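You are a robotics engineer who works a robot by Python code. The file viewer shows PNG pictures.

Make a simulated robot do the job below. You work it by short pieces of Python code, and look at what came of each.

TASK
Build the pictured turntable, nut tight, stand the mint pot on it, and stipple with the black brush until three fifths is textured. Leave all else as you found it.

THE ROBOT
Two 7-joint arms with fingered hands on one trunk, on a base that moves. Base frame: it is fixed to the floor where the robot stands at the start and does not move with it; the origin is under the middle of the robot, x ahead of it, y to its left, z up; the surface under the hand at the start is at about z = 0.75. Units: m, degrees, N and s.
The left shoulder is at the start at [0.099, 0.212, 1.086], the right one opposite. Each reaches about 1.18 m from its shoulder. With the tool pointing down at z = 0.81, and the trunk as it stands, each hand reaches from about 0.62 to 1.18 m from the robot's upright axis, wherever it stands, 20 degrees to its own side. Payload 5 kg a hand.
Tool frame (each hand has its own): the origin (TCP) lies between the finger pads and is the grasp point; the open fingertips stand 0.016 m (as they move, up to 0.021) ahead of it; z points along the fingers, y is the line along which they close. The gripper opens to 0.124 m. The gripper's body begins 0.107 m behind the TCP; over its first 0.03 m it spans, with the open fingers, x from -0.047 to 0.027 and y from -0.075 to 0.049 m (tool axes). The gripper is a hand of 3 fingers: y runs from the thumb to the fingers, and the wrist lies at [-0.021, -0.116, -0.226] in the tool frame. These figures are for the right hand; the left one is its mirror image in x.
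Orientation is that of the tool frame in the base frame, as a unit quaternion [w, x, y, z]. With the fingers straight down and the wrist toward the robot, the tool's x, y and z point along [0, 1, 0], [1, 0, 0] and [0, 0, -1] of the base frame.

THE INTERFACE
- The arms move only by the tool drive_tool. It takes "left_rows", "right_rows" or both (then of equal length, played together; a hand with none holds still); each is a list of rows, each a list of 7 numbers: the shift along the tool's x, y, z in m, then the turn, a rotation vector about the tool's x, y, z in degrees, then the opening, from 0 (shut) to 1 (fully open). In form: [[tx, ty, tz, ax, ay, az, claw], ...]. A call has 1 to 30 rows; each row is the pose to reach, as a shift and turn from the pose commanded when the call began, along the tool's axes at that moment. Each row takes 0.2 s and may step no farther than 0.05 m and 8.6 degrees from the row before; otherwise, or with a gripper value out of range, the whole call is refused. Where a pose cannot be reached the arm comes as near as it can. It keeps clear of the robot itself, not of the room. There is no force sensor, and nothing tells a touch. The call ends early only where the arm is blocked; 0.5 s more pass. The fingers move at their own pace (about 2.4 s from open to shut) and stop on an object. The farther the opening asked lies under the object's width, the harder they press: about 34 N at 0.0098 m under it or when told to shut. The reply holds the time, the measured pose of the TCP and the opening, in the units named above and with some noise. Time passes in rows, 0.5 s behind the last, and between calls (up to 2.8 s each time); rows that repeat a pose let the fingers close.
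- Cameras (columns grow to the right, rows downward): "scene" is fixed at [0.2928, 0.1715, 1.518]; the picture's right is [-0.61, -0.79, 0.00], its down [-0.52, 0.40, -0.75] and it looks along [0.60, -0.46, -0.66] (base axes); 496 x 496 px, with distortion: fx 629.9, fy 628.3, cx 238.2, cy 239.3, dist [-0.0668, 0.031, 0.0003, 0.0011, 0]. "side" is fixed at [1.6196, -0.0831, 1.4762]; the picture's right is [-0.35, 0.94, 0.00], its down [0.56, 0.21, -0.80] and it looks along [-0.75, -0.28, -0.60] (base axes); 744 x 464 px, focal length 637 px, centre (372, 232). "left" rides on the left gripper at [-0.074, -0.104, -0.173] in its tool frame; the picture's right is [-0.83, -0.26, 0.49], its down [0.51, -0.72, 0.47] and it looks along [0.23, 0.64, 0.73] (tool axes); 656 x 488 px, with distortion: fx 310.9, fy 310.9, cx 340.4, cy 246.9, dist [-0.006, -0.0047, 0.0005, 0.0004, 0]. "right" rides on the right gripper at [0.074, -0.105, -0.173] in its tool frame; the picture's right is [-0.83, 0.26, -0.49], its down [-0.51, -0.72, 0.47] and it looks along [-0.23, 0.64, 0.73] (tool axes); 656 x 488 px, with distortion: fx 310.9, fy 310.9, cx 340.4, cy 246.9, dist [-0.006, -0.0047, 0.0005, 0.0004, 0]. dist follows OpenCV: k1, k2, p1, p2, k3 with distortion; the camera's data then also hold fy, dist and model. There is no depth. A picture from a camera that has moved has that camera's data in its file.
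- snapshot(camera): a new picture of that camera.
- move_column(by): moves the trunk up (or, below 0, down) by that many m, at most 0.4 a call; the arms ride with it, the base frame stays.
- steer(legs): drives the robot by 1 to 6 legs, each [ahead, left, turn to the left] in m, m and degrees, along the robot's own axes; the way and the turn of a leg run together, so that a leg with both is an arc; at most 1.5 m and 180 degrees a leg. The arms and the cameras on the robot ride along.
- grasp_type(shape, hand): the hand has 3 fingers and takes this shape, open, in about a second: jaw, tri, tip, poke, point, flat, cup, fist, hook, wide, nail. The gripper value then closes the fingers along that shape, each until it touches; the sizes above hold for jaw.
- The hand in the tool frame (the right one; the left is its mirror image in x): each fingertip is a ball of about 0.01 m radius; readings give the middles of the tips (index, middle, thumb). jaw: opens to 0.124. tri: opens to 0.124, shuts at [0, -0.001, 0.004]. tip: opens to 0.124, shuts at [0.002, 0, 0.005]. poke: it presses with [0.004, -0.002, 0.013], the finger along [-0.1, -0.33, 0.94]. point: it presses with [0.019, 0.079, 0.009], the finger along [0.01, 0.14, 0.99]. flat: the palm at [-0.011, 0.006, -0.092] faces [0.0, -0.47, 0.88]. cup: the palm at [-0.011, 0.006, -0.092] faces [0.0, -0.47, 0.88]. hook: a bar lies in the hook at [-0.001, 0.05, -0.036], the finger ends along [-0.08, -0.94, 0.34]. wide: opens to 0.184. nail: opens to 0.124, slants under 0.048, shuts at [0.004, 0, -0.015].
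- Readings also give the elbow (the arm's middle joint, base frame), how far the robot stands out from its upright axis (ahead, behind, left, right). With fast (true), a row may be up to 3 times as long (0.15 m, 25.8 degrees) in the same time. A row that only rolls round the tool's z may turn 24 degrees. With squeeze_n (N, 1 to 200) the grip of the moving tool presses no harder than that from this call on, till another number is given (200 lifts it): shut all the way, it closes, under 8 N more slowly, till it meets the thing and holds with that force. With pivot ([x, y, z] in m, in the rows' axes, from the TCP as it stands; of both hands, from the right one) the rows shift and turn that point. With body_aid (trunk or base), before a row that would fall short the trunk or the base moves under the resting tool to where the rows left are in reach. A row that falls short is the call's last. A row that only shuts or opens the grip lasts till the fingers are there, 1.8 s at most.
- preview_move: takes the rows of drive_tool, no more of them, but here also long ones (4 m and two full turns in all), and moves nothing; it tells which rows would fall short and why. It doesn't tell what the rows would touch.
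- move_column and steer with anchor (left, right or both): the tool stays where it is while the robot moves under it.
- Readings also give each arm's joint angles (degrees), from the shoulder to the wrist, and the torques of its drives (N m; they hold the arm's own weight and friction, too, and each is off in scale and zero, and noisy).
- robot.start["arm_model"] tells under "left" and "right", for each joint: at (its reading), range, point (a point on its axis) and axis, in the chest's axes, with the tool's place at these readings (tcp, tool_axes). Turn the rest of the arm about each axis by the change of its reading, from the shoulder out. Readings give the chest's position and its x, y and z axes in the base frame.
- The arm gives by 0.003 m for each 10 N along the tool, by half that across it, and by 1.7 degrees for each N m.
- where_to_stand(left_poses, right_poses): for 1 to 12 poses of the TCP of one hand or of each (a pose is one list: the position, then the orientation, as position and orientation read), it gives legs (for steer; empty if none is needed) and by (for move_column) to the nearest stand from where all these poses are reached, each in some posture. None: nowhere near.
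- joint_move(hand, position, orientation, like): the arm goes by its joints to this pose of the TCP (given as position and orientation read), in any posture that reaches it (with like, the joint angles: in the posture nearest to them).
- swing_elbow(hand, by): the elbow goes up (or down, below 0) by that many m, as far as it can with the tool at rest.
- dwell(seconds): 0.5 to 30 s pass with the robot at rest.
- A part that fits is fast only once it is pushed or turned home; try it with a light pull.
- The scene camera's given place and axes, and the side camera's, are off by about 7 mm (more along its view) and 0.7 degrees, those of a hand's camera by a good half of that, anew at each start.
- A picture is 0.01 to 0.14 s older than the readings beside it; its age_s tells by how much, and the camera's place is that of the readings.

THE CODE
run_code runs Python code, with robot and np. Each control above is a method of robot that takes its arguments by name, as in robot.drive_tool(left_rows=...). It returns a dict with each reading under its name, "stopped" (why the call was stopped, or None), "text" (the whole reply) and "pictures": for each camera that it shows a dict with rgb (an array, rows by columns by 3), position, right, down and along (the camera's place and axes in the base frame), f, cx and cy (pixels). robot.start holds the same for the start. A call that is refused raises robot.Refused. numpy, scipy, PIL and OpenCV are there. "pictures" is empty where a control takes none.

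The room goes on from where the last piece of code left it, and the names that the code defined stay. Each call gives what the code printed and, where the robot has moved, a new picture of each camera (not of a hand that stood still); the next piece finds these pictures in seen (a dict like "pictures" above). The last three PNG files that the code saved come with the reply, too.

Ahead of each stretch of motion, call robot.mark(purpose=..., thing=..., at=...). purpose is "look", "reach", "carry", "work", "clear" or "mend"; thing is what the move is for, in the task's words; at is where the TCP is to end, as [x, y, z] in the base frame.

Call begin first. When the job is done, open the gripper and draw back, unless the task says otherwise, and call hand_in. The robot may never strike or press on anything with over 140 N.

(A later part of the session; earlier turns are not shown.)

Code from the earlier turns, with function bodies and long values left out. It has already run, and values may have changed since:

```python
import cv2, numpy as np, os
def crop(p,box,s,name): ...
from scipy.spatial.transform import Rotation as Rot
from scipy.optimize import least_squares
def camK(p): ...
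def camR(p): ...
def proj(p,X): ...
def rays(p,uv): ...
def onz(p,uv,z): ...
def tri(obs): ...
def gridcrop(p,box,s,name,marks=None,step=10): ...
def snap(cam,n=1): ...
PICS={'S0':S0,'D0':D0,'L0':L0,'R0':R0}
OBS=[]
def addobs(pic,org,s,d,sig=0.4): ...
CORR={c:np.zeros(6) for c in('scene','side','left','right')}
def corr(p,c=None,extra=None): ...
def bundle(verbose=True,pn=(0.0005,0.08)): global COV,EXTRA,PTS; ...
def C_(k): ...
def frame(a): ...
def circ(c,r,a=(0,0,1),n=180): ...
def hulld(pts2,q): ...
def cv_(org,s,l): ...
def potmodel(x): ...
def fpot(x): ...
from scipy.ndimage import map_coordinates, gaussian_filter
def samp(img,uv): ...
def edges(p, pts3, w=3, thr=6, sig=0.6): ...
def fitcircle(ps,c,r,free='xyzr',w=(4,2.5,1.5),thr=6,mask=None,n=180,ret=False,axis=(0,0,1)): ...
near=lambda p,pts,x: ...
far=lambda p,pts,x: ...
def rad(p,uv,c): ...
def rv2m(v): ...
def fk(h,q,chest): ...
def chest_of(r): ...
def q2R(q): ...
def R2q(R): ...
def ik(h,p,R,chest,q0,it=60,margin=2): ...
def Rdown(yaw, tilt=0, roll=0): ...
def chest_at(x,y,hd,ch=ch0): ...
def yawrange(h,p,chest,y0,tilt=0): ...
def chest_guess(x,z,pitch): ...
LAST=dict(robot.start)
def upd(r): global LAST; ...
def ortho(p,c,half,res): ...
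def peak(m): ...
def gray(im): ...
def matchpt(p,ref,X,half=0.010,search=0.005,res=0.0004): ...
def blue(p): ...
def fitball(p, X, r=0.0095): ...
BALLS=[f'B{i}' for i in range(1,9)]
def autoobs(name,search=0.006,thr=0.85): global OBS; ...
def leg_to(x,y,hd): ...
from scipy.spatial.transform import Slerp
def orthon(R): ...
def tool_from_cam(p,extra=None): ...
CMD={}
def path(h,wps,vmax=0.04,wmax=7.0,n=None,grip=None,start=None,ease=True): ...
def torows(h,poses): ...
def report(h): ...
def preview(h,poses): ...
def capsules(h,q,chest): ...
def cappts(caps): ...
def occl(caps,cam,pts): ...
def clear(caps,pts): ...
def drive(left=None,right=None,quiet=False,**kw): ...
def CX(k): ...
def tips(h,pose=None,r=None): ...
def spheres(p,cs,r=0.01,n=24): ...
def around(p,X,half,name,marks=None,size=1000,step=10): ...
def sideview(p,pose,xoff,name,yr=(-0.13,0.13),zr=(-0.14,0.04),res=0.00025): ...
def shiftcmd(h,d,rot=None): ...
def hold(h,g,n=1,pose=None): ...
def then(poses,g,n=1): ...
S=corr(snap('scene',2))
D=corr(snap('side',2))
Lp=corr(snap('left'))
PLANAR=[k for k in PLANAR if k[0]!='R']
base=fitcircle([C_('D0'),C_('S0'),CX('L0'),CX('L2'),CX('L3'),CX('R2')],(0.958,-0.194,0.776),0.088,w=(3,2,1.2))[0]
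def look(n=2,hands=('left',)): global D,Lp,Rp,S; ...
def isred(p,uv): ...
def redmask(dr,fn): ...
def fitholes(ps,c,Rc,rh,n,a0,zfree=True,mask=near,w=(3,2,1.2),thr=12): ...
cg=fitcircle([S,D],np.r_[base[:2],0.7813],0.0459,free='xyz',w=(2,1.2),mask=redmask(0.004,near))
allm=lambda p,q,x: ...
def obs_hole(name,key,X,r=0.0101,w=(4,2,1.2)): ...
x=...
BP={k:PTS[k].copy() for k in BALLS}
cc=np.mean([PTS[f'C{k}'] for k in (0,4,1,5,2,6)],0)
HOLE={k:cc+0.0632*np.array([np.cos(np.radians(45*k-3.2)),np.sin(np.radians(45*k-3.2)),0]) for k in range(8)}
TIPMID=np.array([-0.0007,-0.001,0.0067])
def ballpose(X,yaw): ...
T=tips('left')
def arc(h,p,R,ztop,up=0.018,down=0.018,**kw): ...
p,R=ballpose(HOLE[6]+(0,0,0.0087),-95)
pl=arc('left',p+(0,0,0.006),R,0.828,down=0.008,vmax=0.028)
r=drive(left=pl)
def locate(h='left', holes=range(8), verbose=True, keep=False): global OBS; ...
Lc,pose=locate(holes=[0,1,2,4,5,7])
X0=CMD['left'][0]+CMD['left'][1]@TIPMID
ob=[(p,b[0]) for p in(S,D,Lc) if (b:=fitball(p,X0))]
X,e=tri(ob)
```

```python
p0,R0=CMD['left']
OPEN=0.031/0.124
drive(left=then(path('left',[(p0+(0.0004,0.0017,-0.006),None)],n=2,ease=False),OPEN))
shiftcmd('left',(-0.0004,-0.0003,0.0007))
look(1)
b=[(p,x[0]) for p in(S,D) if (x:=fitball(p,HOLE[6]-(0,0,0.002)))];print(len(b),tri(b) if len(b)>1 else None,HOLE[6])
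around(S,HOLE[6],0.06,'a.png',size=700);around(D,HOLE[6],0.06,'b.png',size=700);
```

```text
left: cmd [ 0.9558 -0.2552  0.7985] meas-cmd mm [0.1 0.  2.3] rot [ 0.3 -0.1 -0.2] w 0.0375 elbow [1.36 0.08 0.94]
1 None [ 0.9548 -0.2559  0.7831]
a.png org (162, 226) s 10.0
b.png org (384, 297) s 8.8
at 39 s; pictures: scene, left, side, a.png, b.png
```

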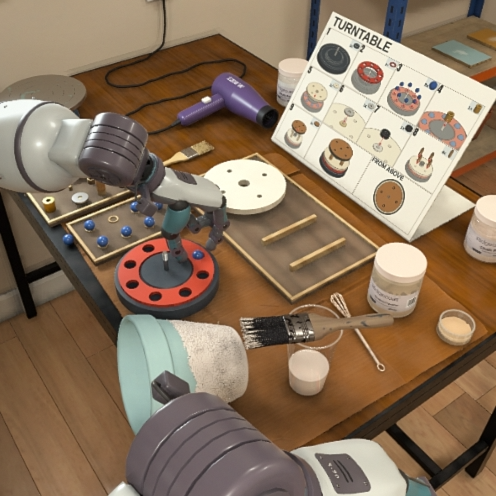

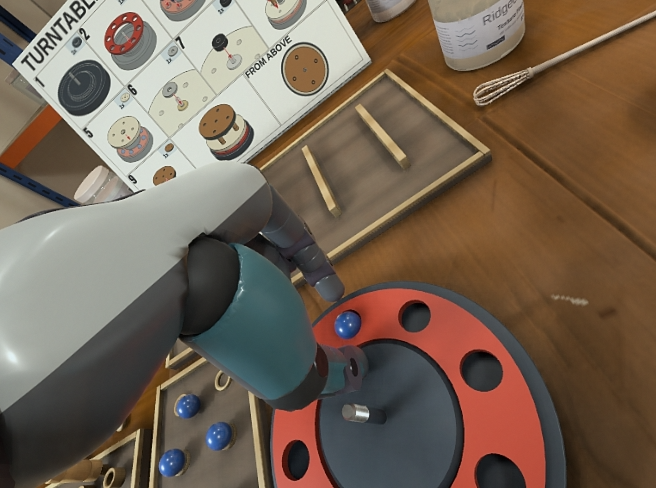

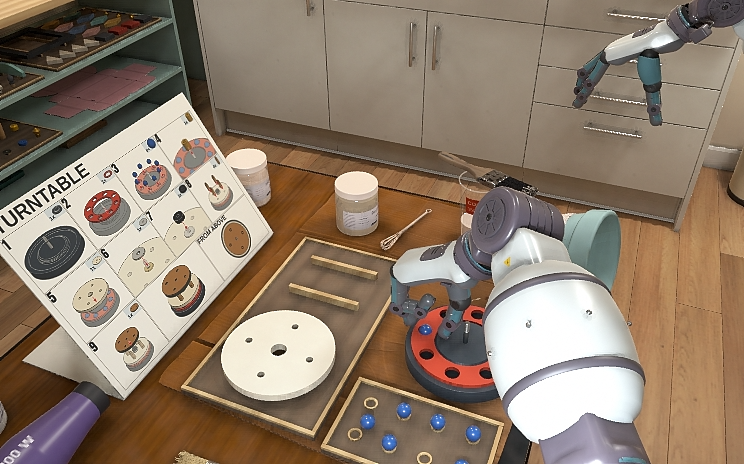

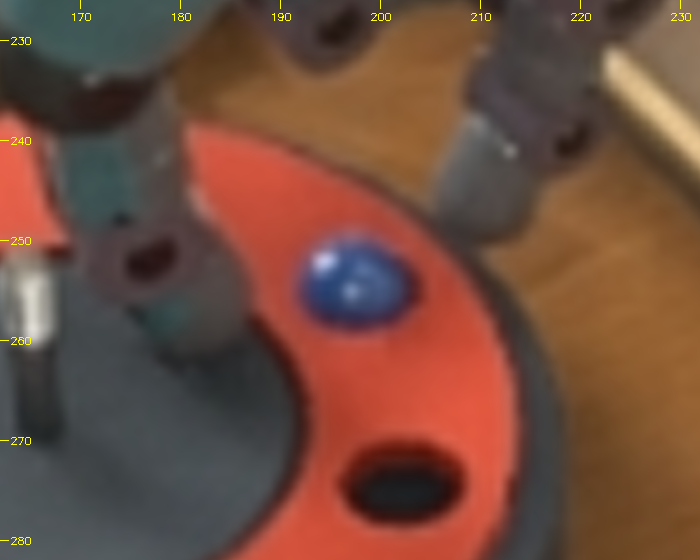

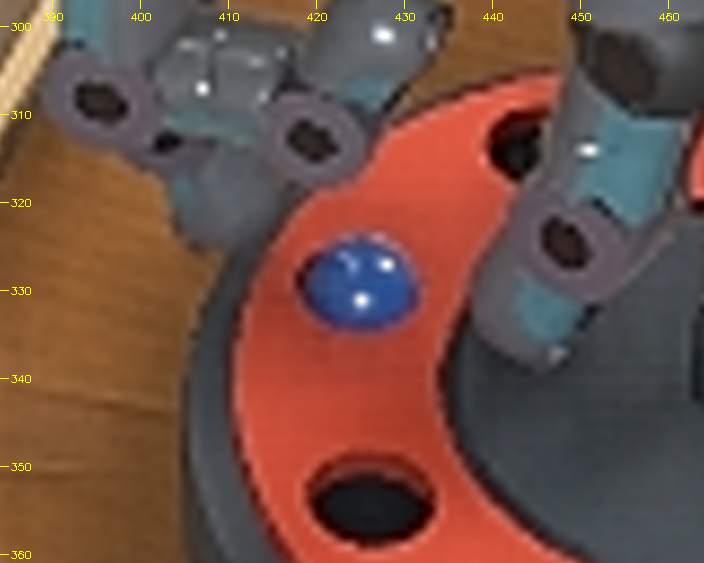

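```python
print(LAST['left_fingertips'])
def segd(p,a,b):
    t=np.clip(np.dot(p-a,b-a)/np.dot(b-a,b-a),0,1);return np.linalg.norm(p-a-t*(b-a))
rimB=[(PTS[f'bt{i}']-(0,0,0.002),PTS[f'bt{i%4+1}']-(0,0,0.002)) for i in range(1,5)]
def ballclear(k,yaw,left,half=0.029):
    X=BP[k]+(0,0,0.002);d=np.array([np.cos(np.radians(yaw)),np.sin(np.radians(yaw)),0]);m=1
    for s in(-half,-0.02,0.02,half):
        t=X+s*d
        for j in left:
            if j!=k: m=min(m,np.linalg.norm(t-BP[j])-0.0197)
        for a,b in rimB: m=min(m,segd(t,a,b)-0.0135)
    return m
order=['B6','B7','B5','B4','B2','B3','B1'];left=list(order)
for k in order:
    print(k,[(y,round(ballclear(k,y,left)*1e3)) for y in range(-190,-59,10)]);left.remove(k)
```

```text
[[-0.0014, 0.0264, 0.0049], [0.0121, -0.0066, -0.0589], [0.0002, -0.0297, 0.0035]]
B6 [(-190, -2), (-180, -2), (-170, -1), (-160, -1), (-150, 1), (-140, 3), (-130, 6), (-120, 7), (-110, 3), (-100, 0), (-90, -1), (-80, 1), (-70, 4), (-60, 6)]
B7 [(-190, 9), (-180, 9), (-170, 10), (-160, 8), (-150, 3), (-140, -2), (-130, -6), (-120, -9), (-110, -9), (-100, -6), (-90, -1), (-80, 4), (-70, 6), (-60, 8)]
B5 [(-190, -1), (-180, -1), (-170, -1), (-160, -1), (-150, 1), (-140, 3), (-130, 5), (-120, 9), (-110, 13), (-100, 18), (-90, 20), (-80, 16), (-70, 11), (-60, 7)]
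B4 [(-190, -1), (-180, -1), (-170, -1), (-160, -1), (-150, 1), (-140, 3), (-130, 6), (-120, 7), (-110, 3), (-100, 0), (-90, -1), (-80, 1), (-70, 4), (-60, 8)]
B2 [(-190, -1), (-180, -1), (-170, -1), (-160, -1), (-150, 1), (-140, 2), (-130, 0), (-120, -1), (-110, -2), (-100, -2), (-90, -2), (-80, -2), (-70, -1), (-60, 0)]
B3 [(-190, -1), (-180, -1), (-170, -1), (-160, 0), (-150, 1), (-140, 3), (-130, 0), (-120, -1), (-110, -2), (-100, -2), (-90, -2), (-80, -2), (-70, -1), (-60, 0)]
B1 [(-190, -2), (-180, 1), (-170, -4), (-160, -9), (-150, -13), (-140, -12), (-130, -13), (-120, -11), (-110, -10), (-100, -9), (-90, -9), (-80, -9), (-70, -10), (-60, -12)]
at 39 s; pictures: none, as the robot has not moved
```

```python
TIPMID=np.array([-0.0005,-0.0005,0.0064])
def ballcycle(k,yaw,hole,yaw2,off=(0,0,0)):
    p,R=ballpose(BP[k]+off,yaw)
    robot.mark(purpose='reach',thing='blue ball',at=[float(a) for a in p])
    p0=CMD['left'][0];zt=0.85 if segd(cc[:2],p0[:2],p[:2])<0.058 else 0.828
    pl=arc('left',p,R,zt,up=0.015,down=0.022,vmax=0.032,grip=0.027/0.124)
    r=drive(left=then(pl,0.0),squeeze_n=10);print('  rows',len(pl),r['left_fingertips'][0],r['left_fingertips'][2])
    BALLS.remove(k)
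    if not 0.009<r['left_width']<0.02: raise RuntimeError('no ball')
    p,R=ballpose(HOLE[hole]+(0,0,0.0092),yaw2)
    robot.mark(purpose='carry',thing='blue ball into the cage',at=[float(a) for a in p])
    p0=CMD['left'][0];zt=0.852 if segd(cc[:2],p0[:2],p[:2])<0.058 else 0.828
    pl=arc('left',p,R,zt,up=0.02,down=0.016,vmax=0.03)
    r=drive(left=then(pl,0.024/0.124));print('  rows',len(pl))
    Lq=corr(snap('left'));uv=proj(Lq,HOLE[hole]+(0,0,0.001));v=samp(gaussian_filter(Lq['rgb'].astype(float),(3,3,0)),uv)[0];print('  colour at hole',v.round())
    if not v[2]>v[0]+20: raise RuntimeError('ball not seen in hole')
ballcycle('B6',-121,5,-100)
ballcycle('B7',-75,7,-90)
ballcycle('B5',-100,4,-112)
```

```text
left: cmd [ 1.0967 -0.2429  0.777 ] meas-cmd mm [0.9 0.1 1.8] rot [0.  0.1 0. ] w 0.0165 elbow [1.51 0.14 1.01]
  rows 9 [-0.0024, 0.0198, 0.0044] [0.0004, -0.0193, 0.0032]
left: cmd [ 0.9116 -0.2355  0.7987] meas-cmd mm [-1.4 -1.7  1.2] rot [ 0.1 -0.  -0.1] w 0.0236 elbow [1.34 0.07 0.94]
  rows 12
  colour at hole [64. 68. 93.]
left: cmd [ 1.134  -0.2797  0.7767] meas-cmd mm [ 1.1 -1.4  4.4] rot [-0.4 -0.3  0.1] w 0.0128 elbow [1.45 0.13 0.96]
  rows 12 [-0.0017, 0.0191, 0.0061] [-0.0006, -0.016, 0.0033]
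left: cmd [ 1.0009 -0.2404  0.7987] meas-cmd mm [-0.8  0.6  1.7] rot [-0.3  0.1 -0.1] w 0.028 elbow [1.4  0.1  0.95]
  rows 9
  colour at hole [ 60.  93. 149.]
left: cmd [ 1.1509 -0.2445  0.7773] meas-cmd mm [ 0.4 -0.9  1.4] rot [-0.4 -0.1 -0.2] w 0.0134 elbow [1.52 0.17 1.  ]
  rows 9 [-0.0032, 0.0158, 0.0063] [-0.0003, -0.0194, 0.0026]
left: cmd [ 0.8955 -0.1899  0.7987] meas-cmd mm [-0.7 -0.4  2.8] rot [-0.2  0.   0.1] w 0.0277 elbow [1.36 0.08 0.94]
  rows 14
  colour at hole [ 55.  88. 143.]
at 61 s; pictures: scene, left, side
```

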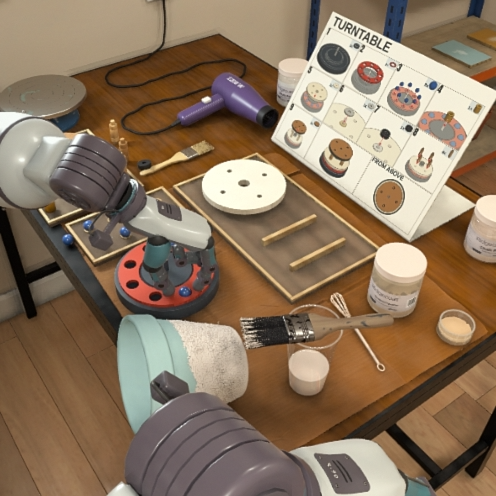

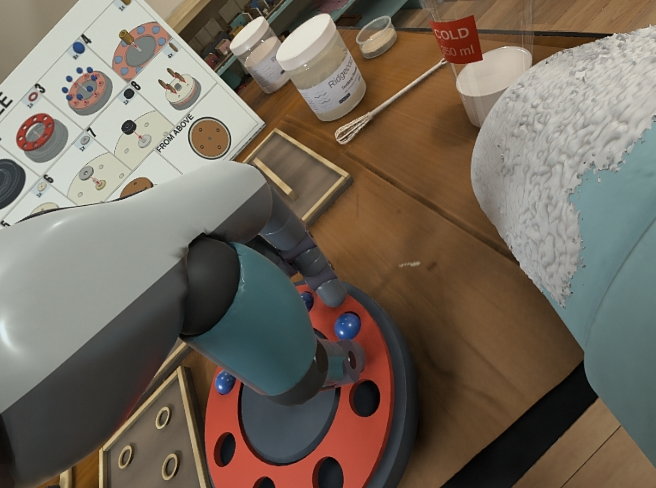

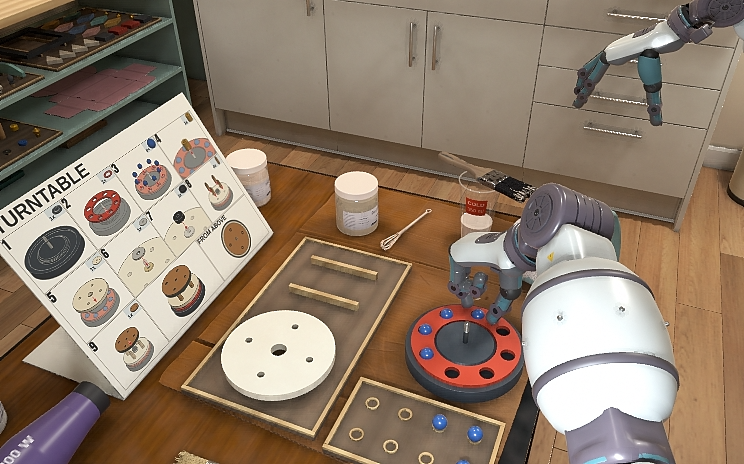

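```python
look(1,())
for k in BALLS:
    print(k,[np.round(b[0]-proj(p,BP[k])[0],1) for p in(S,D) if (b:=fitball(p,BP[k]))])
ballcycle('B4',-122,3,-128)
ballcycle('B3',-140,2,-138)
ballcycle('B2',-150,0,-158)
```

```text
B1 [array([-0.4,  0.4])]
B2 [array([-1.7, -0.3])]
B3 [array([2.1, 0.4])]
B4 [array([-1.6,  0.6]), array([1.9, 0.3])]
left: cmd [ 1.0983 -0.1949  0.7769] meas-cmd mm [-1.  -0.9  1.8] rot [-0.3  0.3 -0. ] w 0.0158 elbow [1.53 0.16 1.01]
  rows 11 [-0.0018, 0.0203, 0.0062] [0.0001, -0.0203, 0.0035]
left: cmd [ 0.9163 -0.1464  0.7987] meas-cmd mm [-1.8 -0.6  1.9] rot [-0.3  0.1 -0.3] w 0.0257 elbow [1.41 0.1  0.95]
  rows 12
  colour at hole [ 55.  89. 145.]
left: cmd [ 1.0995 -0.1471  0.7769] meas-cmd mm [-1.3  1.5  2.9] rot [-0.2  0.2  0.1] w 0.0128 elbow [1.56 0.17 1.04]
  rows 11 [-0.0022, 0.0176, 0.0061] [0.0006, -0.0212, 0.0044]
left: cmd [ 0.9618 -0.1304  0.7987] meas-cmd mm [ 0.5 -0.5  2.5] rot [-0.1  0.4 -0.4] w 0.0281 elbow [1.46 0.12 0.98]
  rows 9
  colour at hole [ 48.  77. 125.]
left: cmd [ 1.1537 -0.1487  0.7772] meas-cmd mm [-0.7 -1.7  1.9] rot [-0.1  0.3  0.2] w 0.0173 elbow [1.58 0.19 1.08]
  rows 10 [-0.0019, 0.0188, 0.0056] [-0.0004, -0.022, 0.0038]
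left: cmd [ 1.0211 -0.1969  0.7987] meas-cmd mm [-1.5 -1.8  0.6] rot [ 0.2  0.1 -0.1] w 0.0284 elbow [1.49 0.09 1.03]
  rows 9
  colour at hole [28. 45. 76.]
at 82 s; pictures: scene, left, side
```

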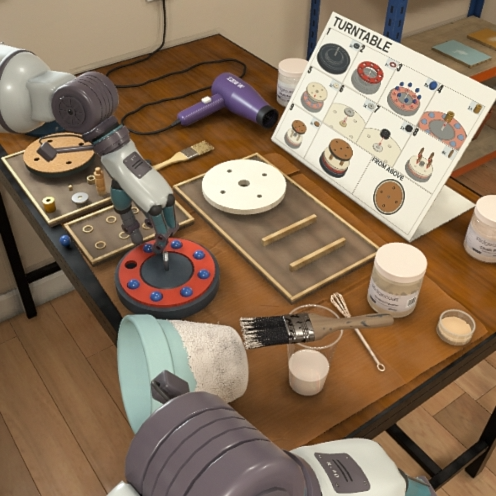

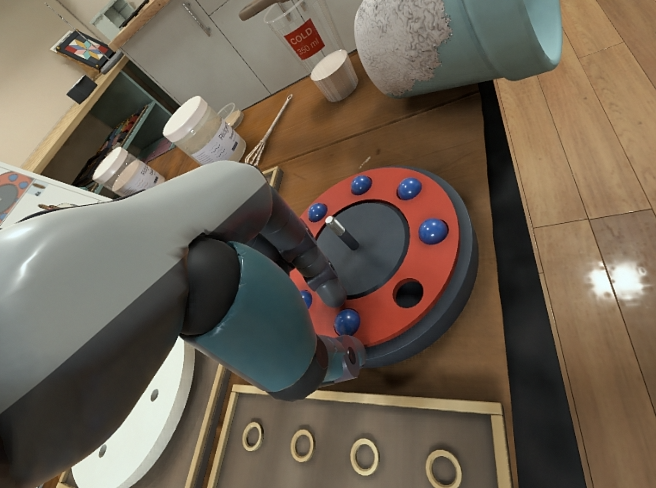

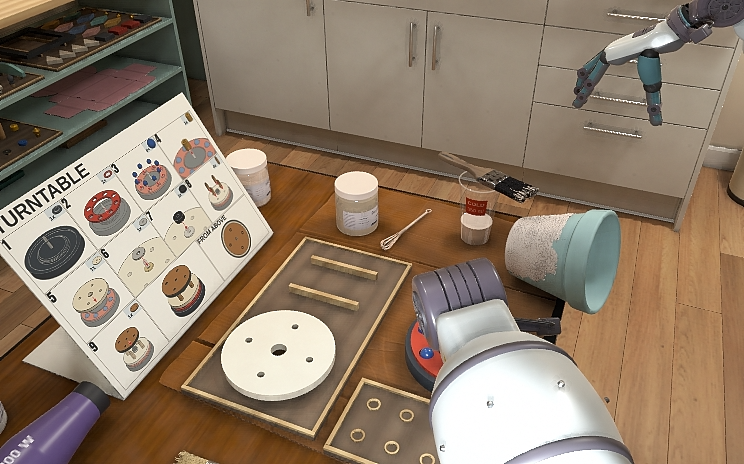

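```python
look(3)
gridcrop(PICS['S1'],(30,180,200,290),7,'a.png');gridcrop(S,(30,180,200,290),7,'b.png')
b=fitball(S,BP['B1']);print(b,onz(S,b[0],0.7595),BP['B1'])
for k in('bt1','bt2','bt3','bt4','ring','ct2','gt1'):
    o=[o for o in OBS if o[0]=='S0' and o[1]==k][0];ref=C_('S0');X=onz(ref,o[2],PTS[k][2]);Y,sc=matchpt(S,ref,X,search=0.007);print(k,None if Y is None else np.round((Y-X)*1e3,1),round(sc,2))
```

```text
(array([ 64.5905, 239.8419]), np.float64(0.010973655105156306)) [ 1.1543 -0.0968  0.7595] [ 1.1546 -0.1022  0.759 ]
bt1 [1.6 4.  0. ] 0.98
bt2 [0.9 4.2 0. ] 0.95
bt3 [-0.2  4.3  0. ] 0.99
bt4 None 0
ring [0.9 4.2 0. ] 0.94
ct2 [0. 0. 0.] 1.0
gt1 [ 0.  -1.3  0. ] 0.84
at 82 s; pictures: a.png, b.png
```

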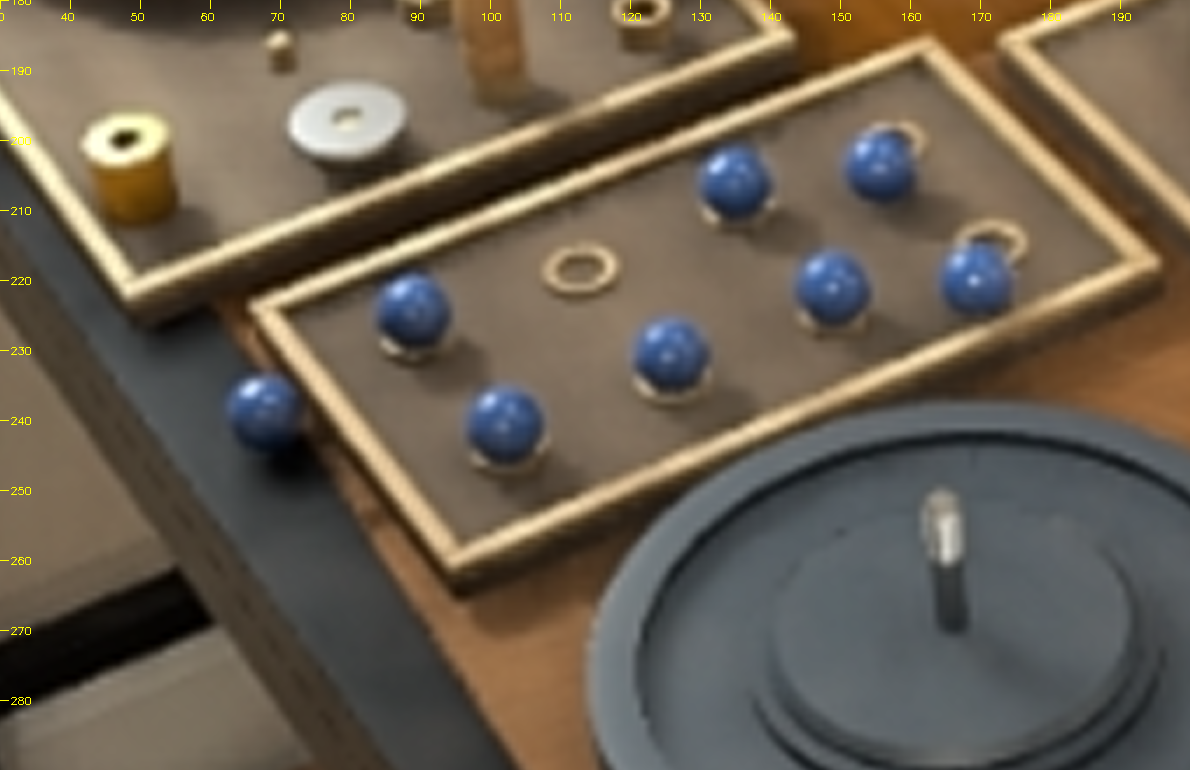

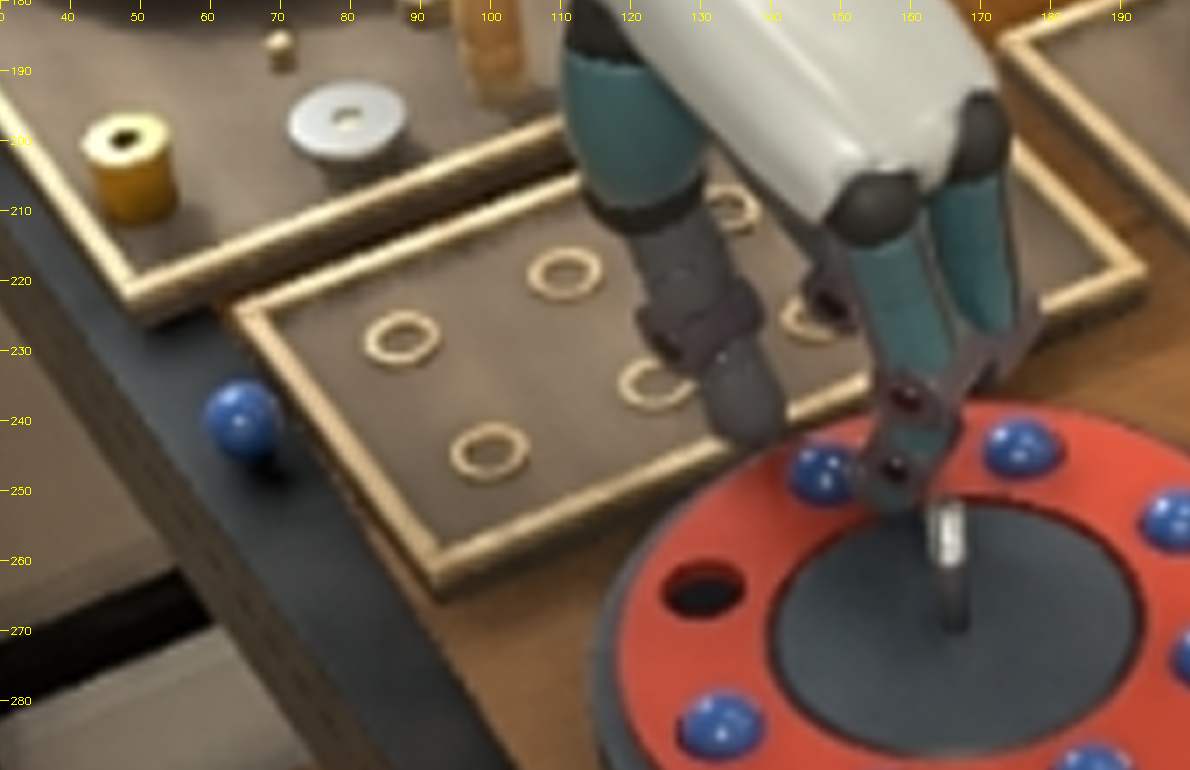

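```python
PLANAR=[k for k in PLANAR if k not in('bt1','bt2','bt3','bt4','ring','gt2')]
BP['B1']=np.array([1.1543,-0.0968,0.7595]);BALLS=[]
p,R=ballpose(BP['B1'],-182)
robot.mark(purpose='reach',thing='last blue ball',at=[float(a) for a in p])
pl=arc('left',p+(0,0,0.026),R,0.828,up=0.015,down=0.008,vmax=0.032,grip=0.030/0.124)
r=drive(left=pl);print(r['left_fingertips'])
Lc,pose=locate(holes=[1]);look(2,())
ob=[(q,b[0]) for q in(S,D,Lc) if (b:=fitball(q,BP['B1']))];print(len(ob),[onz(q,u,0.7595) for q,u in ob],tri(ob))
T=tips('left',pose)
around(Lc,BP['B1'],0.07,'a.png',np.r_[spheres(Lc,T),spheres(Lc,[BP['B1']],0.0095)],size=800);around(S,BP['B1']+(0,0,0.01),0.06,'b.png',spheres(S,T),size=800);
```

```text
left: cmd [ 1.1538 -0.0973  0.7919] meas-cmd mm [ 0.1 -2.3  0.7] rot [ 0.1  0.1 -0.1] w 0.0303 elbow [1.58 0.18 1.08]
[[-0.0012, 0.0246, 0.0056], [0.0121, -0.0044, -0.0566], [-0.0001, -0.0257, 0.0043]]
numpy/_core/fromnumeric.py:3860: RuntimeWarning: Mean of empty slice.
  return _methods._mean(a, axis=axis, dtype=dtype,
numpy/_core/_methods.py:144: RuntimeWarning: invalid value encountered in scalar divide
  ret = ret.dtype.type(ret / rcount)
marks ['ct2'] rms 0.58 cam-cmd [ 1.9 -1.  -0.6] [ 0.09 -0.13 -0.09]
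1 [array([ 1.1563, -0.0963,  0.7595])] (array([ 0.8702, -0.2979,  0.1852]), [array([0., 0.])])
a.png org (263, 254) s 4.2
b.png org (30, 209) s 12.0
at 84 s; pictures: scene, left, side, a.png, b.png
```

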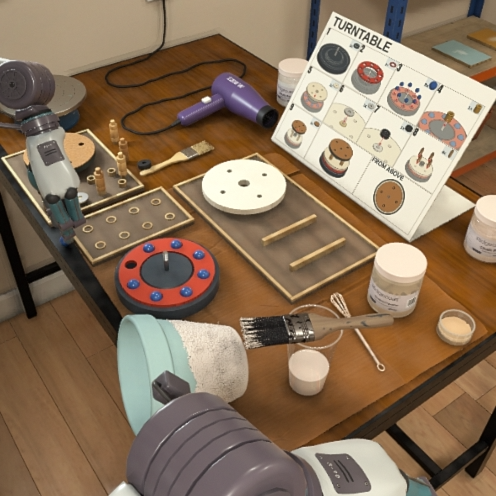

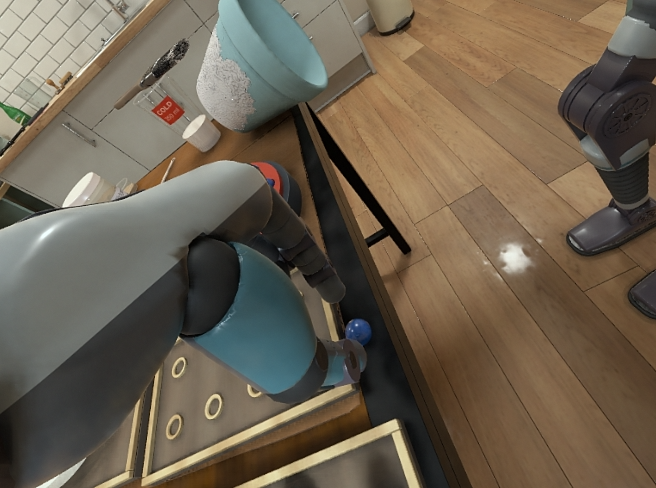

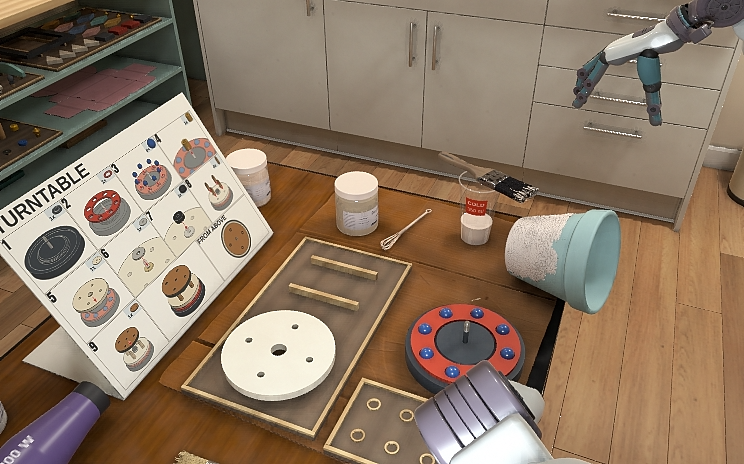

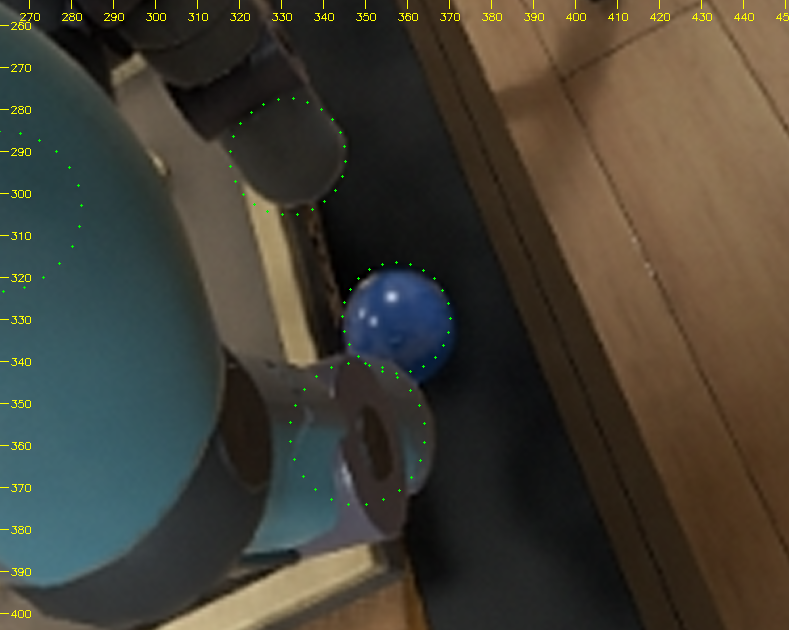

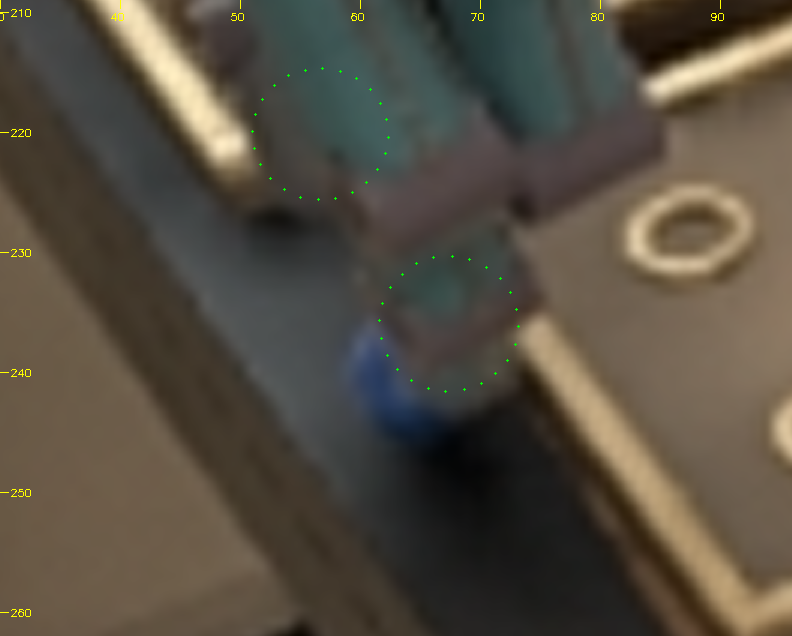

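```python
p0,R0=CMD['left']
t=np.array([p0[0]+0.0003,p0[1]+0.0025,0.7662])
r=drive(left=then(path('left',[((t[0],t[1],0.783),None),(t,None)],vmax=0.009),0.0),squeeze_n=10);print(r['left_fingertips'])
Lq=corr(snap('left'));pose=tool_from_cam(snap('left'));b=fitball(Lq,pose[0]+pose[1]@[0,0,0.007]);print(b)
if 0.009<r['left_width']<0.02:
    v=rays(Lq,b[0])[0];vt=pose[1].T@v;ot=pose[1].T@(Lq['position']-pose[0]);print('in hand',ot+vt*(0.007-ot[2])/vt[2])
    p,R=ballpose(HOLE[1]+(0.001,0.001,0.009),-165)
    robot.mark(purpose='carry',thing='blue ball into the cage',at=[float(a) for a in p])
    pl=arc('left',p+(0,0,0.005),R,0.828,up=0.028,down=0.012,vmax=0.03)
    r=drive(left=pl)
    Lc,pose=locate(holes=[]);look(1,())
    X0=CMD['left'][0]+CMD['left'][1]@TIPMID
    ob=[(q,b[0]) for q in(S,D,Lc) if (b:=fitball(q,X0))];print(len(ob),[onz(q,u,X0[2]-0.001)-HOLE[1] for q,u in ob])
```

```text
left: cmd [ 1.1541 -0.0948  0.7662] meas-cmd mm [-1.2  0.2  0.5] rot [0.1 0.1 0.1] w 0.0155 elbow [1.58 0.18 1.08]
[[-0.0031, 0.0156, 0.0049], [0.0114, -0.0046, -0.0636], [0.0, -0.0175, 0.0026]]
(array([337.5519, 322.1039]), np.float64(0.00873853854908373))
in hand [0.0014 0.0007 0.007 ]
left: cmd [ 1.0061 -0.1503  0.8035] meas-cmd mm [-0.8 -1.3 -1.1] rot [0.2 0.  0.1] w 0.0132 elbow [1.49 0.1  1.03]
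marks ['W1'] rms 0.30 cam-cmd [ 1.6 -0.3 -0.3] [0.26 0.15 0.1 ]
1 [array([ 0.0003, -0.0025,  0.013 ])]
at 90 s; pictures: scene, left, side
```

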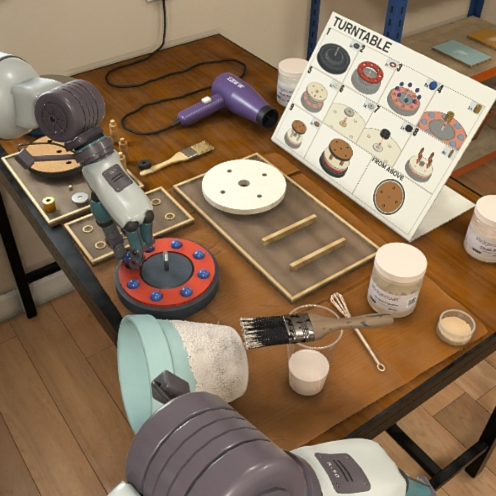

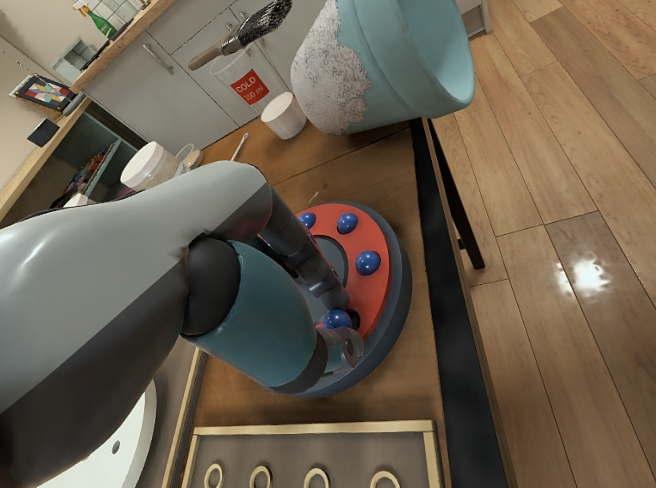

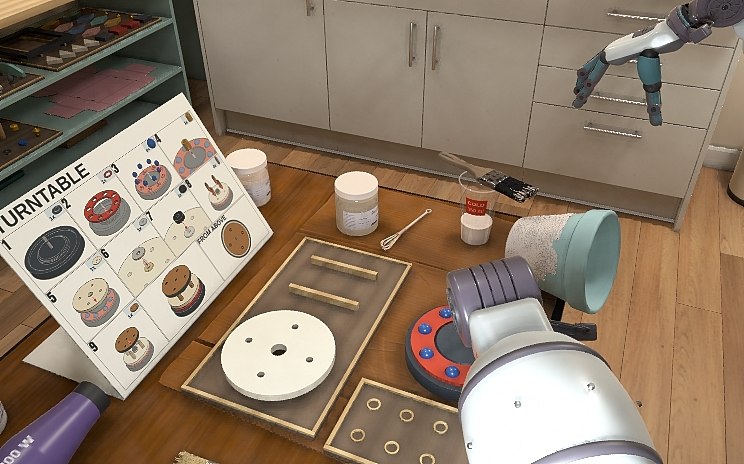

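```python
p0,R0=CMD['left']
drive(left=then(path('left',[(p0+(0,0.002,-0.0045),None)],n=2,ease=False),0.024/0.124))
print(PTS['bush'],PTS['washer'],PTS['nut'])
R=Rdown(-110);p=PTS['bush']+(0,0,0.032)
robot.mark(purpose='reach',thing='brass bush',at=[float(a) for a in PTS['bush']])
pl=arc('left',p,R,0.835,up=0.018,down=0.01,vmax=0.035,grip=0.036/0.124)
r=drive(left=pl);print(r['left_fingertips'])
look(2)
around(D,cc,0.11,'a.png');around(Lp,PTS['bush']+(0,-0.04,0),0.12,'b.png');
```

```text
left: cmd [ 1.0061 -0.1483  0.799 ] meas-cmd mm [-1.1 -0.8  2.2] rot [ 0.1  0.3 -0. ] w 0.0262 elbow [1.49 0.1  1.03]
[ 1.2571 -0.1145  0.7792] [ 1.2446 -0.1733  0.7665] [ 1.2763 -0.3366  0.7629]
left: cmd [ 1.2571 -0.1145  0.8112] meas-cmd mm [-1.2 -0.8 -1.6] rot [-0.1  0.2 -0. ] w 0.0359 elbow [1.63 0.28 1.13]
[[-0.0002, 0.0283, 0.005], [0.0131, -0.0046, -0.0572], [0.0004, -0.0287, 0.0034]]
a.png org (390, 282) s 6.7
b.png org (181, 182) s 3.4
at 95 s; pictures: scene, left, side, a.png, b.png
```

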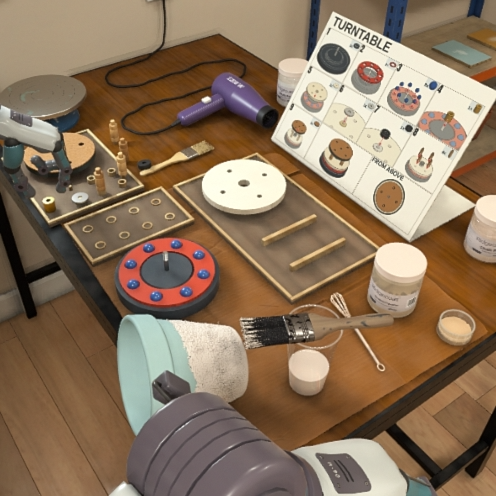

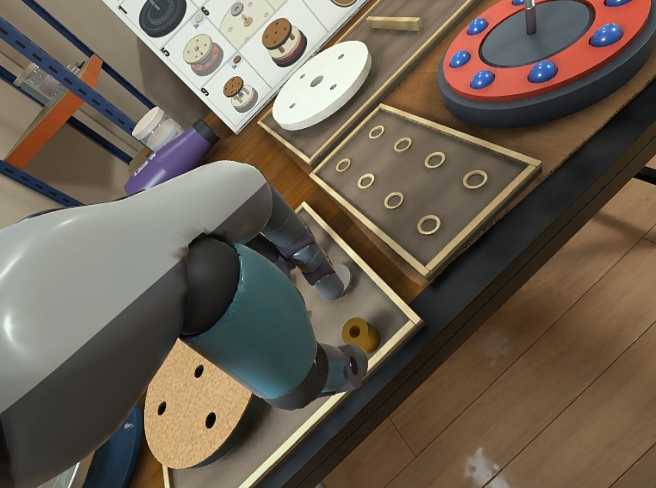

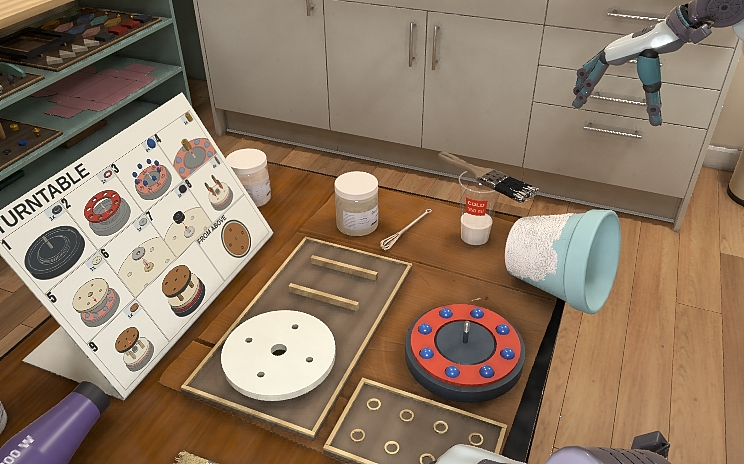

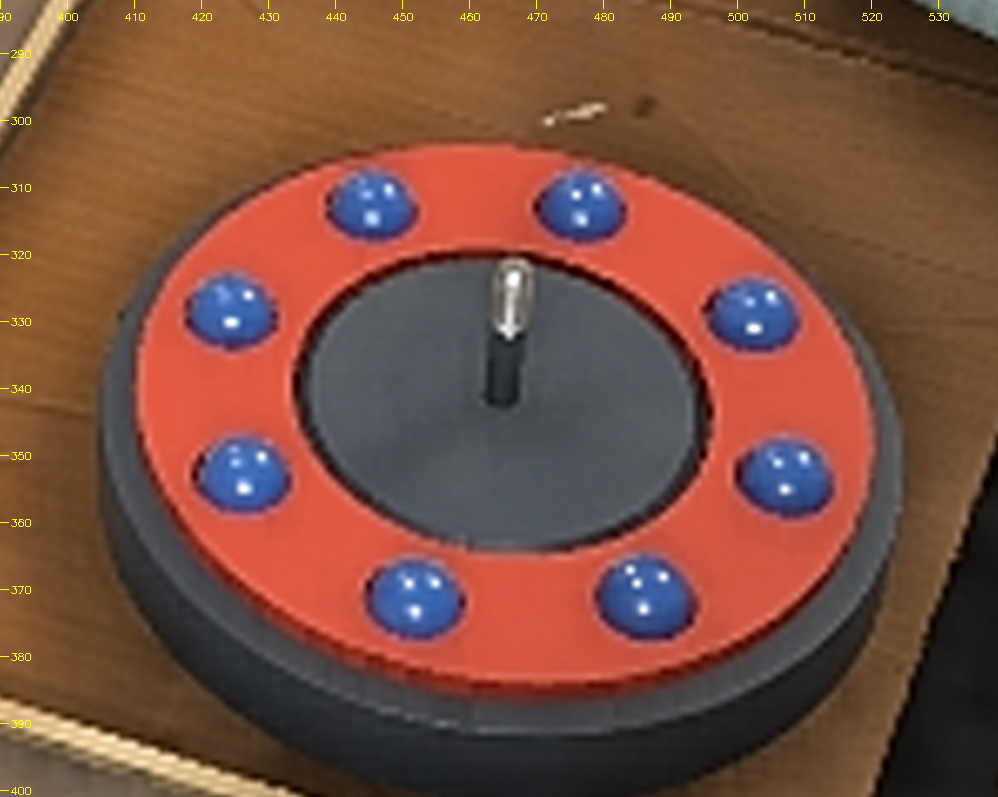

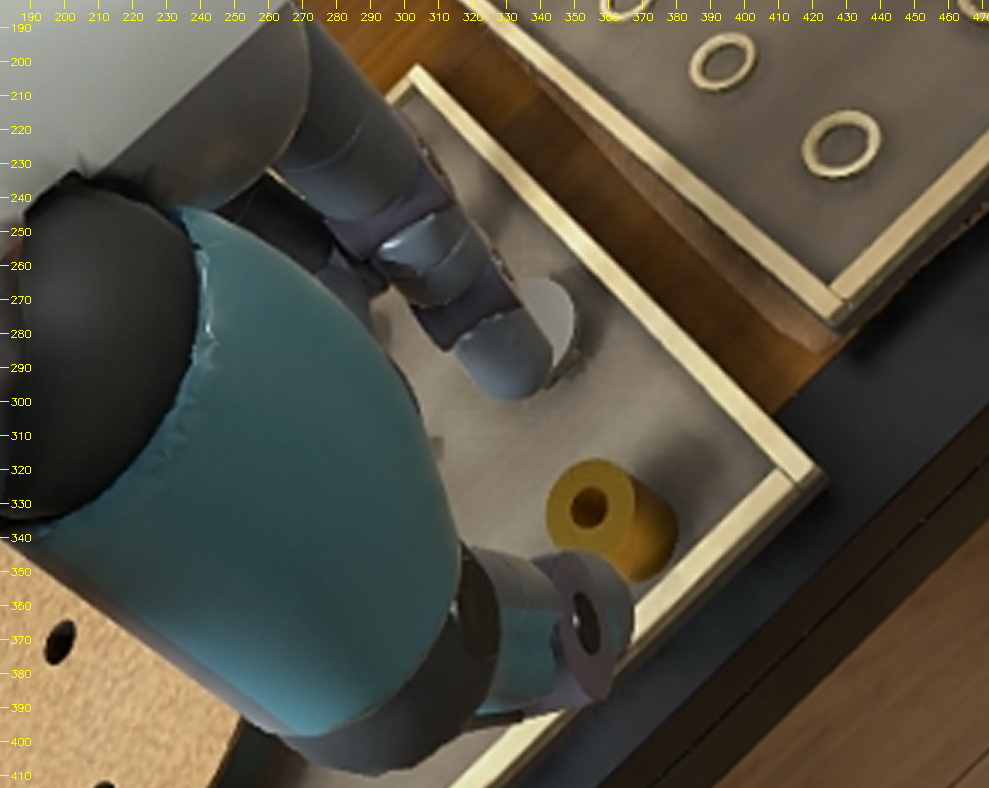

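```python
print(LAST['stands out'],LAST['left_joint angles'])
PICS['L6']=snap('left',2);autoobs('L6',0.004)
OBS.append(('L6','bush',np.array([181+589/3.4,182+508/3.4]),0.4))
sd=bundle(False);print({k:PTS[k] for k in('bush','stud','washer','Hc','Wc')},{c:(np.round(v[:3]*1e3,1),np.round(np.degrees(v[3:]),2)) for c,v in CORR.items()})
Lc=CX('L6');pose=tool_from_cam(PICS['L6'],EXTRA['L6']);print((pose[0]-CMD['left'][0])*1e3)
bt=fitcircle([Lc],PTS['bush'],0.0105,free='xyr',w=(3,2,1.2),n=60);print(bt)
bh=fitcircle([Lc],PTS['bush'],0.0043,free='xyr',w=(2,1.2),n=40);print(bh)
bb=fitcircle([Lc,C_('S0')],np.r_[bt[0][:2],0.757],bt[0][3],free='z',w=(3,2,1.2),n=60,mask=near);print(bb)
Dc=C_('D0')
for q in (CX('L5'),CX('L3')):
    print(fitcircle([q],PTS['stud'],0.0035,free='xyr',w=(2,1.2),n=40))
around(CX('L5'),PTS['stud']-(0,0,0.018),0.035,'a.png',np.r_[proj(CX('L5'),circ(PTS['stud'],0.004,n=30))],size=600);
```

```text
[0.606, 0.26, 0.747, 0.66] [46.9, 71.8, -51.7, 127.2, 36.0, -49.8, 42.2]
L6 ['H1', 'H2', 'Hc', 'W1', 'W2', 'W3', 'W4', 'ct2', 'ct3', 'gt1', 'gt4']
{'bush': array([ 1.2563, -0.1148,  0.7794]), 'stud': array([ 0.9577, -0.1938,  0.8228]), 'washer': array([ 1.2441, -0.1736,  0.7666]), 'Hc': array([ 1.3915, -0.2007,  0.784 ]), 'Wc': array([ 1.0695, -0.4426,  0.7863])} {'scene': (array([ 3.4, -1. , -5.3]), array([-0.58, -0.05, -0.75])), 'side': (array([-2.2,  0.1,  2.9]), array([ 0.05, -0.22,  0.25])), 'left': (array([ 2.7, -4.2,  3.4]), array([ 0.05, -0.54, -0.08])), 'right': (array([-1.7, -1.4,  0.2]), array([0.01, 0.08, 0.06]))}
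[-0.9559  0.5081 -1.6095]
(array([ 1.2562, -0.1149,  0.7794,  0.0109]), (49, 0.1))
(array([ 1.2563, -0.1149,  0.7794,  0.0045]), (40, 0.06))
(array([ 1.2562, -0.1149,  0.7566,  0.0109]), (42, 0.11))
(array([ 0.9566, -0.1941,  0.8228,  0.003 ]), (39, 0.07))
(array([ 0.9573, -0.1937,  0.8228,  0.003 ]), (39, 0.04))
a.png org (491, 164) s 4.6
at 95 s; pictures: a.png
```

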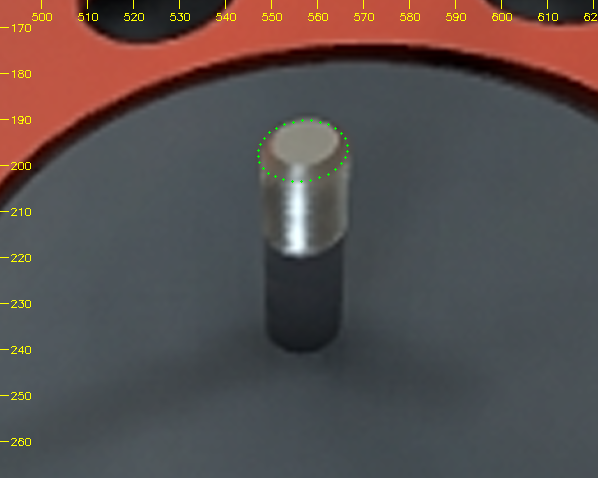

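```python
look(3,())
b2=fitcircle([S,D],base[:3],0.088,free='xyz',w=(2,1.2),mask=lambda p,q,x:near(p,q,x));b0=fitcircle([C_('S0'),C_('D0')],base[:3],0.088,free='xyz',w=(2,1.2),mask=near);print(b2,b0)
STUD=np.array([0.9570,-0.1939,0.8235])+np.r_[(b2[0]-b0[0])[:2],0];print(STUD)
p0,R0=CMD['left']
t=np.r_[bt[0][:2],0.778]-R0@[-0.0005,-0.0005,0]+(0.001,-0.0003,0)
r=drive(left=then(path('left',[(t+(0,0,0.015),None),(t,None)],vmax=0.012),0.0),squeeze_n=15);print(r['left_fingertips'])
if r['left_width']>0.012:
    R=Rdown(-95);zb=t[2]-0.7566
    p=STUD+(0,0,zb+0.005)
    robot.mark(purpose='carry',thing='brass bush onto the stud',at=[float(p[0]),float(p[1]),0.804])
    pl=arc('left',p,R,0.868,up=0.03,down=0.008,vmax=0.035)
    r=drive(left=pl);look(3)
    around(S,STUD+(0,0,0.01),0.04,'a.png',size=700,step=5);around(D,STUD+(0,0,0.01),0.04,'b.png',size=700,step=5);around(Lp,STUD+(0,0,0.01),0.04,'c.png',size=700);
```

```text
(array([ 0.9571, -0.1941,  0.7769,  0.088 ]), (161, 0.11)) (array([ 0.9577, -0.1937,  0.7772,  0.088 ]), (163, 0.09))
[ 0.9564 -0.1943  0.8235]
left: cmd [ 1.2575 -0.1158  0.778 ] meas-cmd mm [-0.1  0.6 -0.7] rot [0.  0.1 0.1] w 0.0167 elbow [1.63 0.28 1.12]
[[-0.0028, 0.0146, 0.0048], [0.0131, -0.006, -0.0591], [0.0, -0.0233, 0.0037]]
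left: cmd [ 0.9564 -0.1943  0.8499] meas-cmd mm [-0.2 -0.3 -1.8] rot [ 0.   0.1 -0.2] w 0.0147 elbow [1.39 0.08 0.96]
a.png org (140, 227) s 14.2
b.png org (439, 293) s 12.5
c.png org (288, 280) s 6.2
at 101 s; pictures: scene, left, side, a.png, b.png, c.png
```

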